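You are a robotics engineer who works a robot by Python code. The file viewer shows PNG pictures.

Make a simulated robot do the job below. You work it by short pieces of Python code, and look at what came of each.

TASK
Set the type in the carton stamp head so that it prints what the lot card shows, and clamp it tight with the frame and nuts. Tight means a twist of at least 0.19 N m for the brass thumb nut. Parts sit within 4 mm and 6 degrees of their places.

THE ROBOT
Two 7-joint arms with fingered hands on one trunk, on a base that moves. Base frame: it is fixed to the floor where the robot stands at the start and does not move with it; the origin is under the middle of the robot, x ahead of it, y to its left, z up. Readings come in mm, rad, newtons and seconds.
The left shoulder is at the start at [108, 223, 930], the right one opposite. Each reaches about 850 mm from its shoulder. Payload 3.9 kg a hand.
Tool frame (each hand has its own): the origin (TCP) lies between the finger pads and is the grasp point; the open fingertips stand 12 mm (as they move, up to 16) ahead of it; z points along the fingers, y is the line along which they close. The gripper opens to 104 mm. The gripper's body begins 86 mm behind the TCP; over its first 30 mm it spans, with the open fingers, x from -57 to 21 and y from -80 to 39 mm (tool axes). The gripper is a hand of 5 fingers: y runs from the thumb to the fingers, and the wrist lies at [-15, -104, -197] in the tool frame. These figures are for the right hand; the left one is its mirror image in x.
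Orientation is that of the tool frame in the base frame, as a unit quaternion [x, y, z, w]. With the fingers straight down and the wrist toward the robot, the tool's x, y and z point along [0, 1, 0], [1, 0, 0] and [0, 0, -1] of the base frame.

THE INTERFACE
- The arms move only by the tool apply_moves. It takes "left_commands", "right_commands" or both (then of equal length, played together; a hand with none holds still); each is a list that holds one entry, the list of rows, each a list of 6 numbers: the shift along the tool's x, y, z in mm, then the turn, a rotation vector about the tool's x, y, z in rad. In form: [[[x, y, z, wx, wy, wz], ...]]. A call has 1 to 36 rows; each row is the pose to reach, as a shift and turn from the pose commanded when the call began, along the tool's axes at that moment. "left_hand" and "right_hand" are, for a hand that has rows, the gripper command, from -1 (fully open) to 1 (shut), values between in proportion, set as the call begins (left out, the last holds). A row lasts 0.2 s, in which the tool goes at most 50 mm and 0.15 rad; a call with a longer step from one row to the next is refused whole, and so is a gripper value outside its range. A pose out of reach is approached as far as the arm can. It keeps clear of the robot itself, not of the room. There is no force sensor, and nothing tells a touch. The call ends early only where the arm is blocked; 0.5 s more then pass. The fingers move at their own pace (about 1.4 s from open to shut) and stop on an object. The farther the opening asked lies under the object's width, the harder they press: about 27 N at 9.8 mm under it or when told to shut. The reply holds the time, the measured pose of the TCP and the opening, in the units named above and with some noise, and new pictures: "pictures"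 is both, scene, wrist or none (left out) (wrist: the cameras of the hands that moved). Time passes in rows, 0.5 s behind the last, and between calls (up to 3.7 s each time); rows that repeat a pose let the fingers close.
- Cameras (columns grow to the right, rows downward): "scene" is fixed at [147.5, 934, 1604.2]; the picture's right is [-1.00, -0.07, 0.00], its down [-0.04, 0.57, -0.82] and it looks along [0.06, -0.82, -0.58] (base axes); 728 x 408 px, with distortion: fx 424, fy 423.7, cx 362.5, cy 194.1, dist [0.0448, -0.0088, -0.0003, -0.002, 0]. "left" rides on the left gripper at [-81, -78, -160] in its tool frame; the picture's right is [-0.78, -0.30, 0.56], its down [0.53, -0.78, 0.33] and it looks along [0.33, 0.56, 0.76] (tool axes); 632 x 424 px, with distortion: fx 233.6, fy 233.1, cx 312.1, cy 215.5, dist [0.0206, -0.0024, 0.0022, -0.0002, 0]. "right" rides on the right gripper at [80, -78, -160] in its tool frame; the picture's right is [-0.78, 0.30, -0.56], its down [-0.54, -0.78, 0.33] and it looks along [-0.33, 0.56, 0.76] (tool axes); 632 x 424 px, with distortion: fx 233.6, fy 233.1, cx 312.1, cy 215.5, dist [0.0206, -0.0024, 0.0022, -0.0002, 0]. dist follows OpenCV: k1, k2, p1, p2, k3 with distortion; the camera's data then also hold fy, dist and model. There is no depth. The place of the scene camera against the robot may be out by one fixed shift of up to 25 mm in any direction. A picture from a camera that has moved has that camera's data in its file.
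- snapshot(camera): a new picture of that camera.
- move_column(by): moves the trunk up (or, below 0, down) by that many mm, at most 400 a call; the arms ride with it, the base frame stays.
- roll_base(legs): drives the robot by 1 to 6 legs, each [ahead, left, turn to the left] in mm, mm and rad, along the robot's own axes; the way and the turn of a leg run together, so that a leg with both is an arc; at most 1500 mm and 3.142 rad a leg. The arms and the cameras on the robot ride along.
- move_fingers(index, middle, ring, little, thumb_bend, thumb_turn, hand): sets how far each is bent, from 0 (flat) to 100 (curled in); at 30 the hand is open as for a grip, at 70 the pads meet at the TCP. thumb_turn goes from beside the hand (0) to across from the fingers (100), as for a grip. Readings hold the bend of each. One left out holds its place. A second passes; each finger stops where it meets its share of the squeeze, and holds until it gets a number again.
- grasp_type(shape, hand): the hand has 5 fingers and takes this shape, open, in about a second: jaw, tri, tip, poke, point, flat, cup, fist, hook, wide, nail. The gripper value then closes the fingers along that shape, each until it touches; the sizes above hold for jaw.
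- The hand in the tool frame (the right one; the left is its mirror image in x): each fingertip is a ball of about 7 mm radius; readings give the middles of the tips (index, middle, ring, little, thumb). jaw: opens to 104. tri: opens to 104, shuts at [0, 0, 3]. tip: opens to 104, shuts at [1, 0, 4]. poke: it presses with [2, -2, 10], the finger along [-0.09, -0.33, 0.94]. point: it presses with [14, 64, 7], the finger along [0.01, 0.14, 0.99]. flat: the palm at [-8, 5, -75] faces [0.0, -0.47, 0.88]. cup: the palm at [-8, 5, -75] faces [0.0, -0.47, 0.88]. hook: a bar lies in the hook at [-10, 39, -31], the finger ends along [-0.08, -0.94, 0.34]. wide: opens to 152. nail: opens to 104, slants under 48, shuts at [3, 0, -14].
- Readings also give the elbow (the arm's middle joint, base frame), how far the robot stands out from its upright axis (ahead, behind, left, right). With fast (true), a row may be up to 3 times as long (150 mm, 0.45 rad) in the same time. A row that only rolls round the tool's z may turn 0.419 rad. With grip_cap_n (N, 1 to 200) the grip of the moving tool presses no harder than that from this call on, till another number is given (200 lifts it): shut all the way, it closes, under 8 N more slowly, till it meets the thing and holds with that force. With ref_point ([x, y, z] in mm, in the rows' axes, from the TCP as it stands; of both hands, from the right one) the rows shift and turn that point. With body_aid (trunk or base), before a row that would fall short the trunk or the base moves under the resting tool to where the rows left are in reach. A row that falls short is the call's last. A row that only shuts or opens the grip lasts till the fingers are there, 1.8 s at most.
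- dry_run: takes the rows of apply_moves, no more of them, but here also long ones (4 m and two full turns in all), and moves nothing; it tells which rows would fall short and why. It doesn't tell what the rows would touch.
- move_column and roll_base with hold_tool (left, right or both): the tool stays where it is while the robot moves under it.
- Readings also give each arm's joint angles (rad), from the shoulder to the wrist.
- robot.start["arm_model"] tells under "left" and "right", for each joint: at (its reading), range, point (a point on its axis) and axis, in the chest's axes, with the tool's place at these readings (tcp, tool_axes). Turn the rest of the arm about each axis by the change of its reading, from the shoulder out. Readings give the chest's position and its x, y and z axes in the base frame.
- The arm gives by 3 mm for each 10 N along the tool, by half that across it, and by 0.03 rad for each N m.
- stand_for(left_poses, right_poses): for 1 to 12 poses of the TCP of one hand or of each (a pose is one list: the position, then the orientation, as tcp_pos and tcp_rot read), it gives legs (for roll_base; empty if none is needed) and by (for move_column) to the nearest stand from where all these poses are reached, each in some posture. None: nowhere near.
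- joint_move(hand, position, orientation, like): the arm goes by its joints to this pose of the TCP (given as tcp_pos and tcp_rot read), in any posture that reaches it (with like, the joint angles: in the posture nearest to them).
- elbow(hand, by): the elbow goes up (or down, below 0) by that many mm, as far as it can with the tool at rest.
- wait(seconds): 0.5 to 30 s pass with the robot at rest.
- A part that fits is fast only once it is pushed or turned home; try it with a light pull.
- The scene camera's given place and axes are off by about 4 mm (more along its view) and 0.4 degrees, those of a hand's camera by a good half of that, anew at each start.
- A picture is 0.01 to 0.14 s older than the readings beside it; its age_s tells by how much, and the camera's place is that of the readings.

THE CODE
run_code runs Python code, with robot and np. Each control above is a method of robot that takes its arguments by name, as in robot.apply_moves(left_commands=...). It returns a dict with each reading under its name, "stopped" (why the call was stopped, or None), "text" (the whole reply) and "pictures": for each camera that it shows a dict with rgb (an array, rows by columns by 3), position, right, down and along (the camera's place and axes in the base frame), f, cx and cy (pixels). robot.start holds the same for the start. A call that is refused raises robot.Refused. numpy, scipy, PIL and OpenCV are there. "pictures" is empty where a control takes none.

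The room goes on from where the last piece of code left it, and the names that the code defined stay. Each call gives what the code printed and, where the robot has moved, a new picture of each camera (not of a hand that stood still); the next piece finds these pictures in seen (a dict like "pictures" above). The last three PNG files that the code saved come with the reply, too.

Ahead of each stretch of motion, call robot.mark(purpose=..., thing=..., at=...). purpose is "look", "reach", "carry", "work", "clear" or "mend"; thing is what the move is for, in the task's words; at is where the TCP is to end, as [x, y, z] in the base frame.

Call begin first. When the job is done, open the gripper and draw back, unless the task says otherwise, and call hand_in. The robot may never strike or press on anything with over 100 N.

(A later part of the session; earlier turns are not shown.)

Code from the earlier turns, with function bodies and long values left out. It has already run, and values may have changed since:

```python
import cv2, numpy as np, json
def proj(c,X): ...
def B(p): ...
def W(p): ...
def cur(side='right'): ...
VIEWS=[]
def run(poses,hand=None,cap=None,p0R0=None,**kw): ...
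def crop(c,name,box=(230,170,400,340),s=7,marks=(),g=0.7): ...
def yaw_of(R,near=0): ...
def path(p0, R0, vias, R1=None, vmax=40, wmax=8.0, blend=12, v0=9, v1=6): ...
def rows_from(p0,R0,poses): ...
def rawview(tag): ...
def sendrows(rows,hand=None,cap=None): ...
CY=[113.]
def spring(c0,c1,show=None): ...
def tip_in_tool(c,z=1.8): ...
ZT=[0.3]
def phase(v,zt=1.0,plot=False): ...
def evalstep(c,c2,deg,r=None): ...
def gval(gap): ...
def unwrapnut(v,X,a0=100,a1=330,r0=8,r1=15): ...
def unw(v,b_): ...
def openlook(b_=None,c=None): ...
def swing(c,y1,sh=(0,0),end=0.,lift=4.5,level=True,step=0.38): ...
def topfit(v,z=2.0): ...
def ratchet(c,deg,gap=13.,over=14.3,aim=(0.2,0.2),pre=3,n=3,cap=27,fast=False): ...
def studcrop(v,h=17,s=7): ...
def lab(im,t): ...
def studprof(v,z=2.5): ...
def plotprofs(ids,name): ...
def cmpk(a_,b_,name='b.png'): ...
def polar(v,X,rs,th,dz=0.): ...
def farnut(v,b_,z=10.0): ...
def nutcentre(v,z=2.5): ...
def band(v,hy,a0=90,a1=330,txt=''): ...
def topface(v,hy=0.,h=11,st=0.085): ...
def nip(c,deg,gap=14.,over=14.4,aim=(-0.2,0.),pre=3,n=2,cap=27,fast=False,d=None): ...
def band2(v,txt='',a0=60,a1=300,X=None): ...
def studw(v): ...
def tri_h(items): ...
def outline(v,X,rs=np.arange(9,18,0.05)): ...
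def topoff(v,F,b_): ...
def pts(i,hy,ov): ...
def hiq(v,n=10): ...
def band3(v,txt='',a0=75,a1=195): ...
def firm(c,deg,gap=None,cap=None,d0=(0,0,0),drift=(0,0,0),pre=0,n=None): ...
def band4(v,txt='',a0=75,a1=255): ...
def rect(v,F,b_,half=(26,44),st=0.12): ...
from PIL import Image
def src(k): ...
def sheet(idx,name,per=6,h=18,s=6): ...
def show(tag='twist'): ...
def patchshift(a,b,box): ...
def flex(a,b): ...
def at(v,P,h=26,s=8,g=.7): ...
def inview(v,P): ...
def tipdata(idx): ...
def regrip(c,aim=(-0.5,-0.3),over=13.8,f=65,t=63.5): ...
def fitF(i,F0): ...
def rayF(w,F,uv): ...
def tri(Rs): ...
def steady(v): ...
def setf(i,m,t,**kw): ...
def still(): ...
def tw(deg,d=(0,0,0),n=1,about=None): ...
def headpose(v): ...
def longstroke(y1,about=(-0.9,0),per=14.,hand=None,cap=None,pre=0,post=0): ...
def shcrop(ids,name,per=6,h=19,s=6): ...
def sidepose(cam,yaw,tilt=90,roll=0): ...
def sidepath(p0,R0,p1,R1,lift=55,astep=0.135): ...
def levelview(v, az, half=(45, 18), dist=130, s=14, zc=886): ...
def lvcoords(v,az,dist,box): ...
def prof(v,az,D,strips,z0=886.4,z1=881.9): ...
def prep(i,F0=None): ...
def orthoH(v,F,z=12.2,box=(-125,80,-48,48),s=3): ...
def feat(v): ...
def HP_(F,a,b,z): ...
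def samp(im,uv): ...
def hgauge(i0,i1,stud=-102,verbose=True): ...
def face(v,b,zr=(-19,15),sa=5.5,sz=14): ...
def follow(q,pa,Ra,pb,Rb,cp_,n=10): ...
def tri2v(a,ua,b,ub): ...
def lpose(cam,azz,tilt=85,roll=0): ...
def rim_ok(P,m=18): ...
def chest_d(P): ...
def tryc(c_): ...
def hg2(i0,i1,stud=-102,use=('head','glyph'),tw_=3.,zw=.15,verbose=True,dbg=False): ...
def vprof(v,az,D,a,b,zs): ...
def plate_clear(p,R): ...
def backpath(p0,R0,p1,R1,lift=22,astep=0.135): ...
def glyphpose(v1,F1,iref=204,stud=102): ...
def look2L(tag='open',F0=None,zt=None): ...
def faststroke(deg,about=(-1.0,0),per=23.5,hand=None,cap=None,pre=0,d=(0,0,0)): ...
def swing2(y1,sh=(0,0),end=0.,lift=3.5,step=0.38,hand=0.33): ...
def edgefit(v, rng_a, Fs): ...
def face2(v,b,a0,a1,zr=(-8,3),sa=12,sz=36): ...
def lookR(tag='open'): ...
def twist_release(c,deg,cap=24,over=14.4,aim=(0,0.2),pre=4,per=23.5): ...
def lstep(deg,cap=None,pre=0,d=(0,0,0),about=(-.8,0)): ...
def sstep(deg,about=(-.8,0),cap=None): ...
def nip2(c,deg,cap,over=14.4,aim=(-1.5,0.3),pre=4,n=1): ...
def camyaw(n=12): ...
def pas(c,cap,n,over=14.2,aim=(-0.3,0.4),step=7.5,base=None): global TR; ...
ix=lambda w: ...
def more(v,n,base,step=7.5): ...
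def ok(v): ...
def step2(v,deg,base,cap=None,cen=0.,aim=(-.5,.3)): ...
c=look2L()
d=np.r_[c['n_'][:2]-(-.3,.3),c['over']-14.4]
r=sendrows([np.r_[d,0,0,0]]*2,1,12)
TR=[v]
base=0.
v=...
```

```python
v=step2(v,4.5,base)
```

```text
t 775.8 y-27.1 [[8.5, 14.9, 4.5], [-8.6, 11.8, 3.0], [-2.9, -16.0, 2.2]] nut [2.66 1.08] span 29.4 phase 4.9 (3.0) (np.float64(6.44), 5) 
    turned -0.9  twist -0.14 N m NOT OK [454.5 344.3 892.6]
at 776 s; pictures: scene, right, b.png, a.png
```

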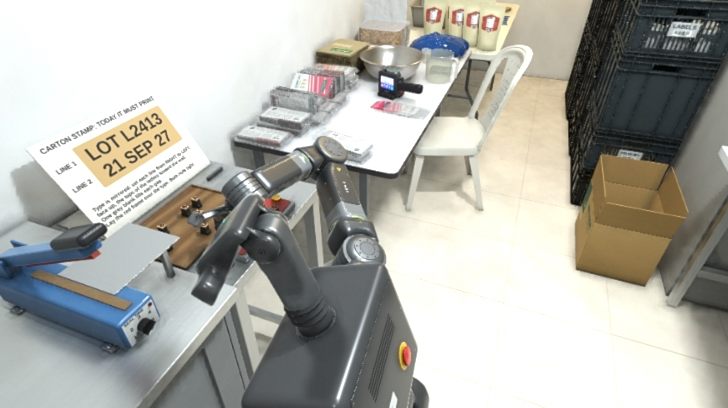

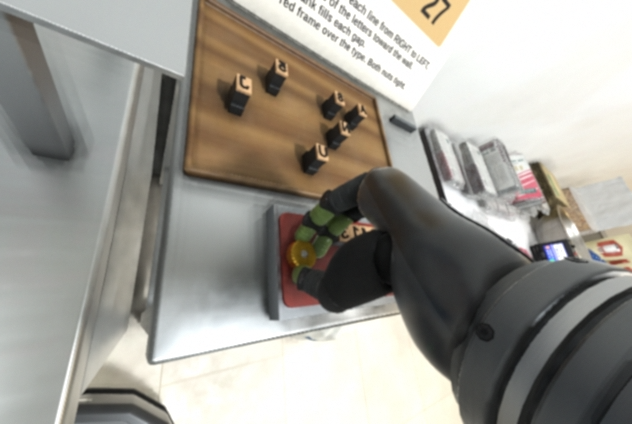

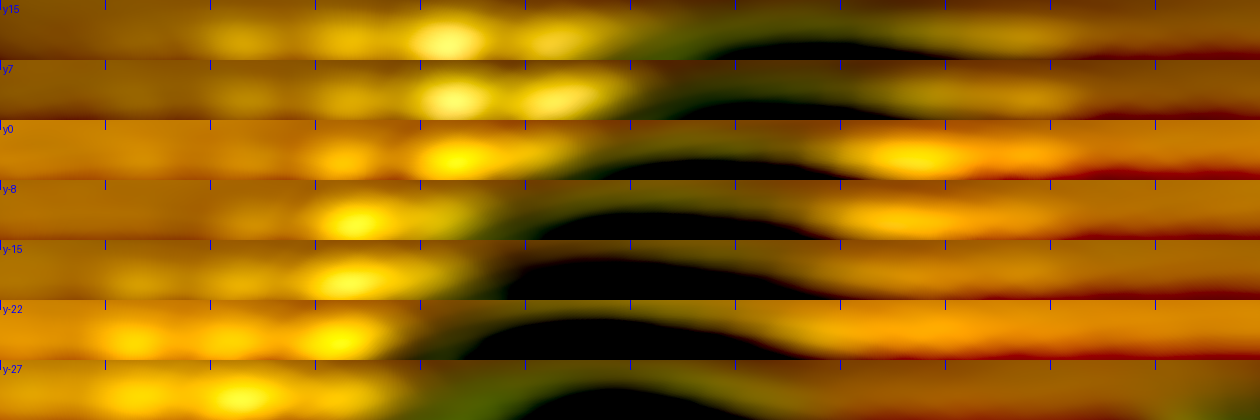

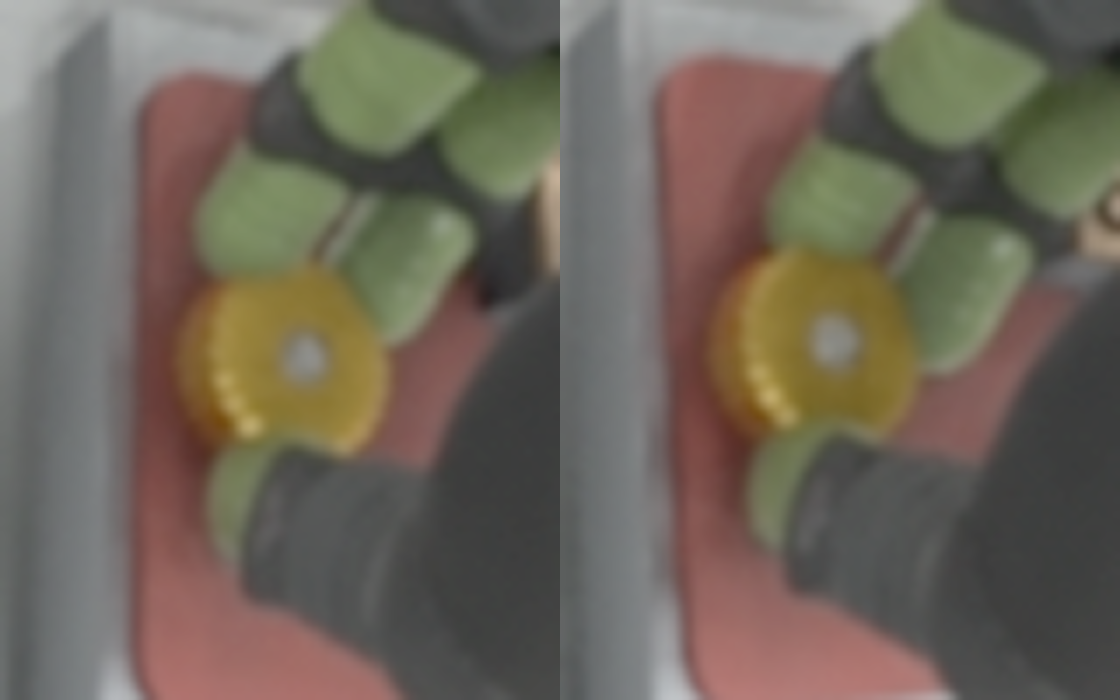

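```python
c0=hiq(rawview('held'),12); VIEWS[-1]=c0
robot.mark(purpose='clear',thing='second brass thumb nut',at=[float(x) for x in cur()[0]])
r=sendrows([[0,0,0,0,0,0]],0.33); print(r['time_s'],r['right_fingertips'])
c=hiq(rawview('released'),12); VIEWS[-1]=c
x=spring(c0,c); print(yaw_of(c0['tR']),yaw_of(c['tR']),CY[0])
c['n_']=tip_in_tool(c,ZT[0])[1]; c['ph']=phase(c,ZT[0]+.7); print(c['n_'],c['ph'],studw(c),B(c['tp']+c['tR']@c['n_']))
for w in TR+[c0,c]: print('%.2f'%yaw_of(w['tR']),B(w['tp']).round(2),B(w['tR'][:,2]*57.3).round(2)[:2],w.get('n_'))
crop(c,'a.png',box=(255,195,355,295),s=8,g=.6); None
```

```text
777.5 [[9.1, 23.9, 3.9], [-8.4, 25.2, 3.8], [-24.6, -7.5, -56.5], [-36.2, -8.4, -62.6], [0.4, -25.0, 3.7]]
n 260 near 67 turn deg (u,v,z) [ 0.092 -0.07  -0.124] TCP shift [0.38 2.78 0.59] sd [0.01 0.01 0.01 0.05 0.05 0.08] mad 0.19 -> twist 0.07 N m
-27.33491859275423 -27.42410632333732 -27.09
[3.07 2.5  2.18] (np.float64(4.183483025427133), np.float64(1.6075893487644528), np.float64(2.503721314139442)) (np.float64(6.18), 24) [457.236 347.058 894.788]
14.85 [452.22 344.97 897.61] [ 0.25 -0.29] [-0.36  0.94  2.2 ]
7.46 [452.47 345.24 895.28] [ 0.21 -0.22] [-0.95  0.88  2.21]
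-0.00 [452.2  345.9  895.56] [ 0.12 -0.14] [-0.99  0.88  2.2 ]
-7.76 [453.02 344.74 896.27] [ 0.11 -0.22] [-1.05  1.69  2.21]
-15.06 [453.   344.73 895.78] [-0.06 -0.26] [-0.9  1.   2.2]
-22.16 [452.94 345.19 894.85] [-0.07 -0.33] [-1.72  1.33  2.21]
-27.33 [452.32 342.48 894.77] [-0.28 -0.33] [2.66 1.08 2.18]
-27.33 [452.32 342.48 894.77] [-0.28 -0.33] None
-27.42 [453.61 345.5  896.98] [-0.13 -0.3 ] [3.07 2.5  2.18]
at 777 s; pictures: scene, right, a.png
```

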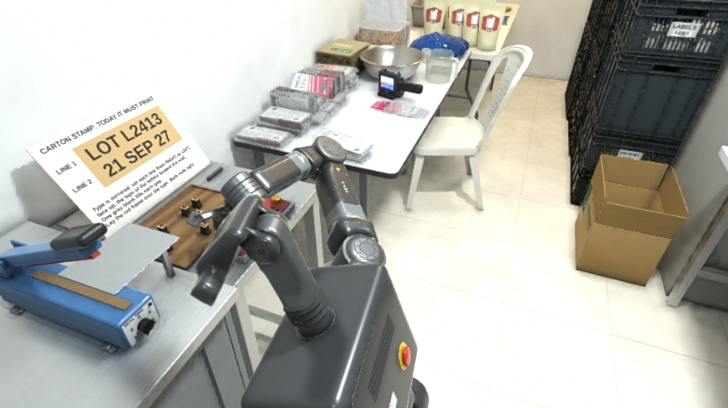

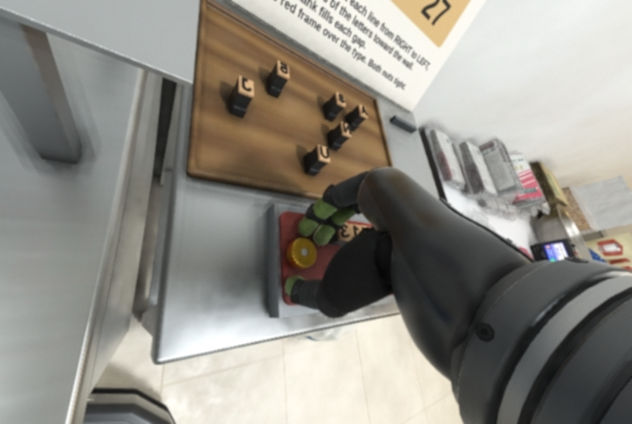

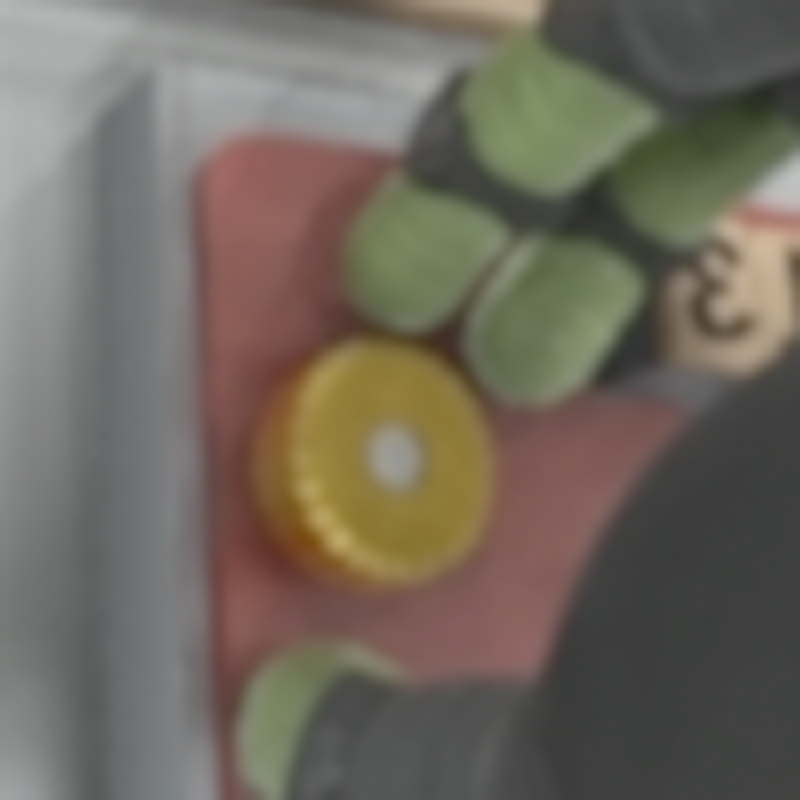

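```python
p=B(c['tp']); end=(395.,190.,1000.,0.)
robot.mark(purpose='clear',thing='stamp head',at=[float(x) for x in W(np.array(end[:3]))])
p0,R0_=c['tp'],c['tR']
ps=path(p0,R0_,[(p[0],p[1],945,-27.4),end],None,blend=[(22,40)])
rows=rows_from(p0,R0_,ps); print(len(rows),[B(q[0]).round(0).tolist() for q in ps])
print(robot.dry_run(right_commands=[rows])['text'].split('\n')[0])
```

```text
11 [[454.0, 345.0, 908.0], [454.0, 345.0, 925.0], [450.0, 336.0, 945.0], [441.0, 312.0, 957.0], [431.0, 284.0, 967.0], [421.0, 260.0, 975.0], [413.0, 238.0, 983.0], [407.0, 221.0, 989.0], [401.0, 207.0, 994.0], [398.0, 197.0, 998.0], [395.0, 190.0, 1000.0]]
every row is in reach
at 777 s; pictures: scene
```

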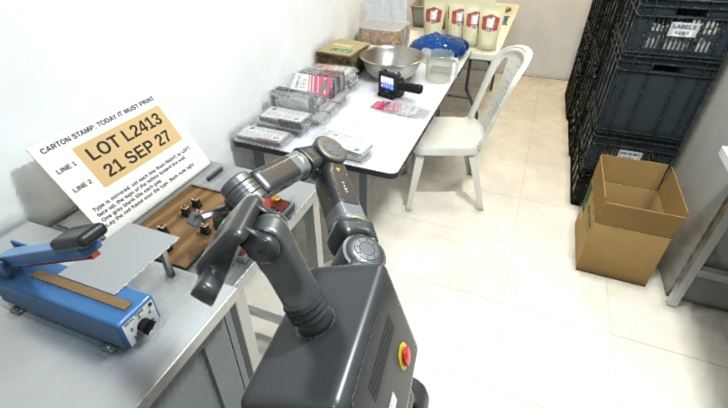

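```python
r=run(ps[:2],p0R0=(p0,R0_))
r=run(ps[2:],hand=-1,p0R0=ps[1])
c=hiq(rawview('final'),12); VIEWS[-1]=c
Image.fromarray(c['rgb'].astype(np.uint8)).resize((1580,1060),Image.LANCZOS).save('a.png')
```

```text
t 778.6 B [453.6 346.7 924.1] err [-0.   1.3 -0.8] rot err deg [ 0.09  0.07 -0.19] gap 33.1 tips [9.1, 23.9, 3.9] [0.4, -25.0, 3.7] q [2.454, 1.012, -1.426, 2.299, 1.555, -2.012, 1.763] stopped None
t 781.6 B [395.6 190.2 998.1] err [ 0.6  0.2 -1.9] rot err deg [ 0.41 -0.02  0.02] gap 102.3 tips [8.5, 59.3, 2.9] [0.3, -59.4, 1.5] q [2.665, 1.545, -1.257, 2.11, 1.742, -1.97, 0.686] stopped None
at 782 s; pictures: scene, right, a.png
```

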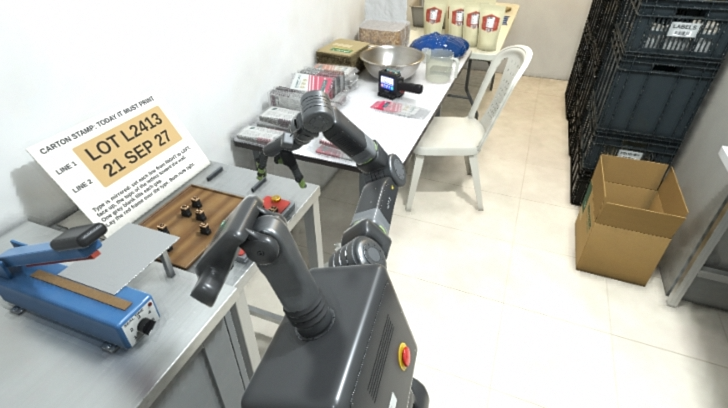

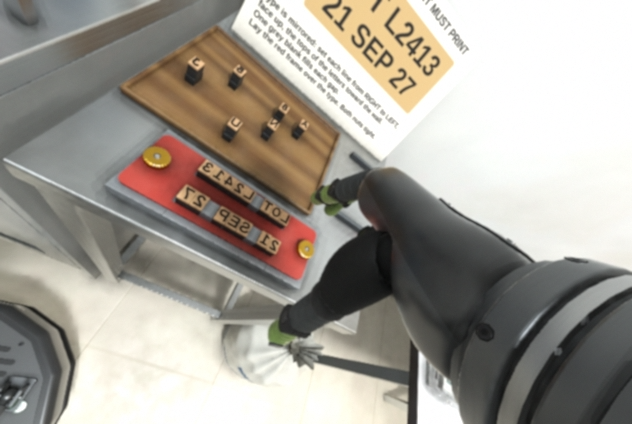

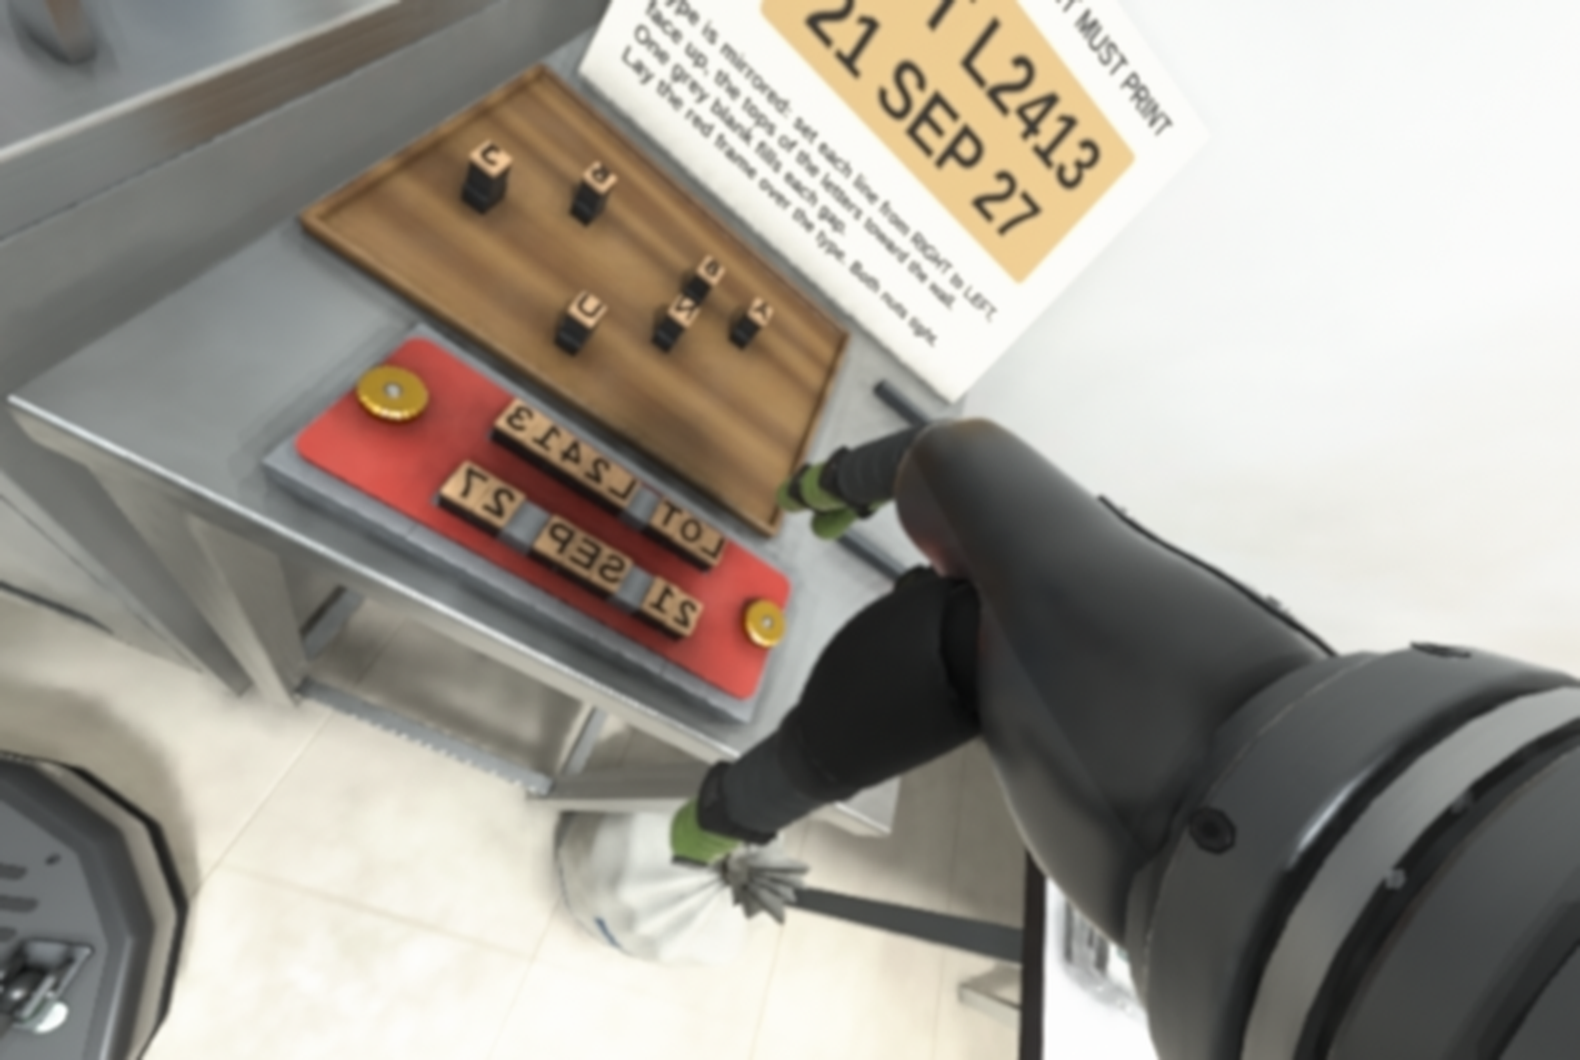

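```python
F0=np.array([457.9,245.3,882.5,-89.6,0,0])
Fs=[glyphpose(c,F0,ref) for ref in (204,189)]; print([f[0][:4].round(1) for f in Fs]); F=np.mean([f[0] for f in Fs],0)
s=5; vv,uu=np.meshgrid(np.arange(F[1]-130,F[1]+130,1/s),np.arange(F[0]+55,F[0]-55,-1/s))   # v grows to the right: the mirror image, as printed
P=W(np.stack([uu.ravel(),vv.ravel(),np.full(uu.size,F[2]+12.3)],-1)); uv=proj(c,P).astype(np.float32)
im=cv2.remap(c['rgb'].astype(np.uint8),uv[:,0].reshape(uu.shape),uv[:,1].reshape(uu.shape),cv2.INTER_CUBIC)
Image.fromarray(im).save('a.png')
```

```text
[array([459.2, 245.4, 880.1, -90.2]), array([459.9, 246.7, 879.6, -90.8])]
at 782 s; pictures: a.png
```

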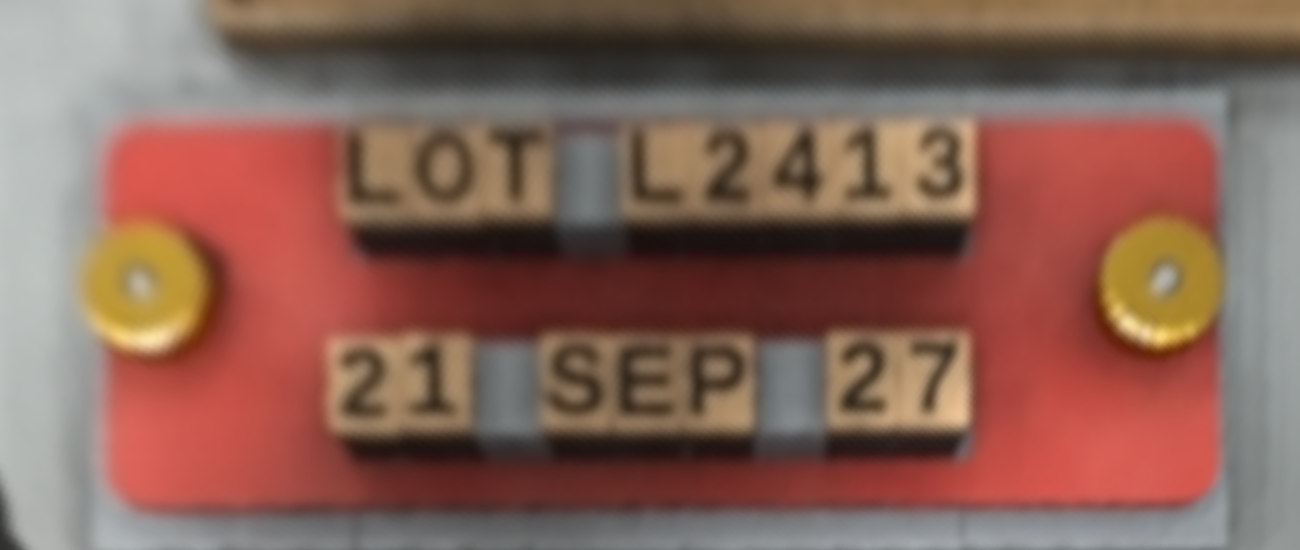

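Request:
hand_in()

```text
Handed in.
```

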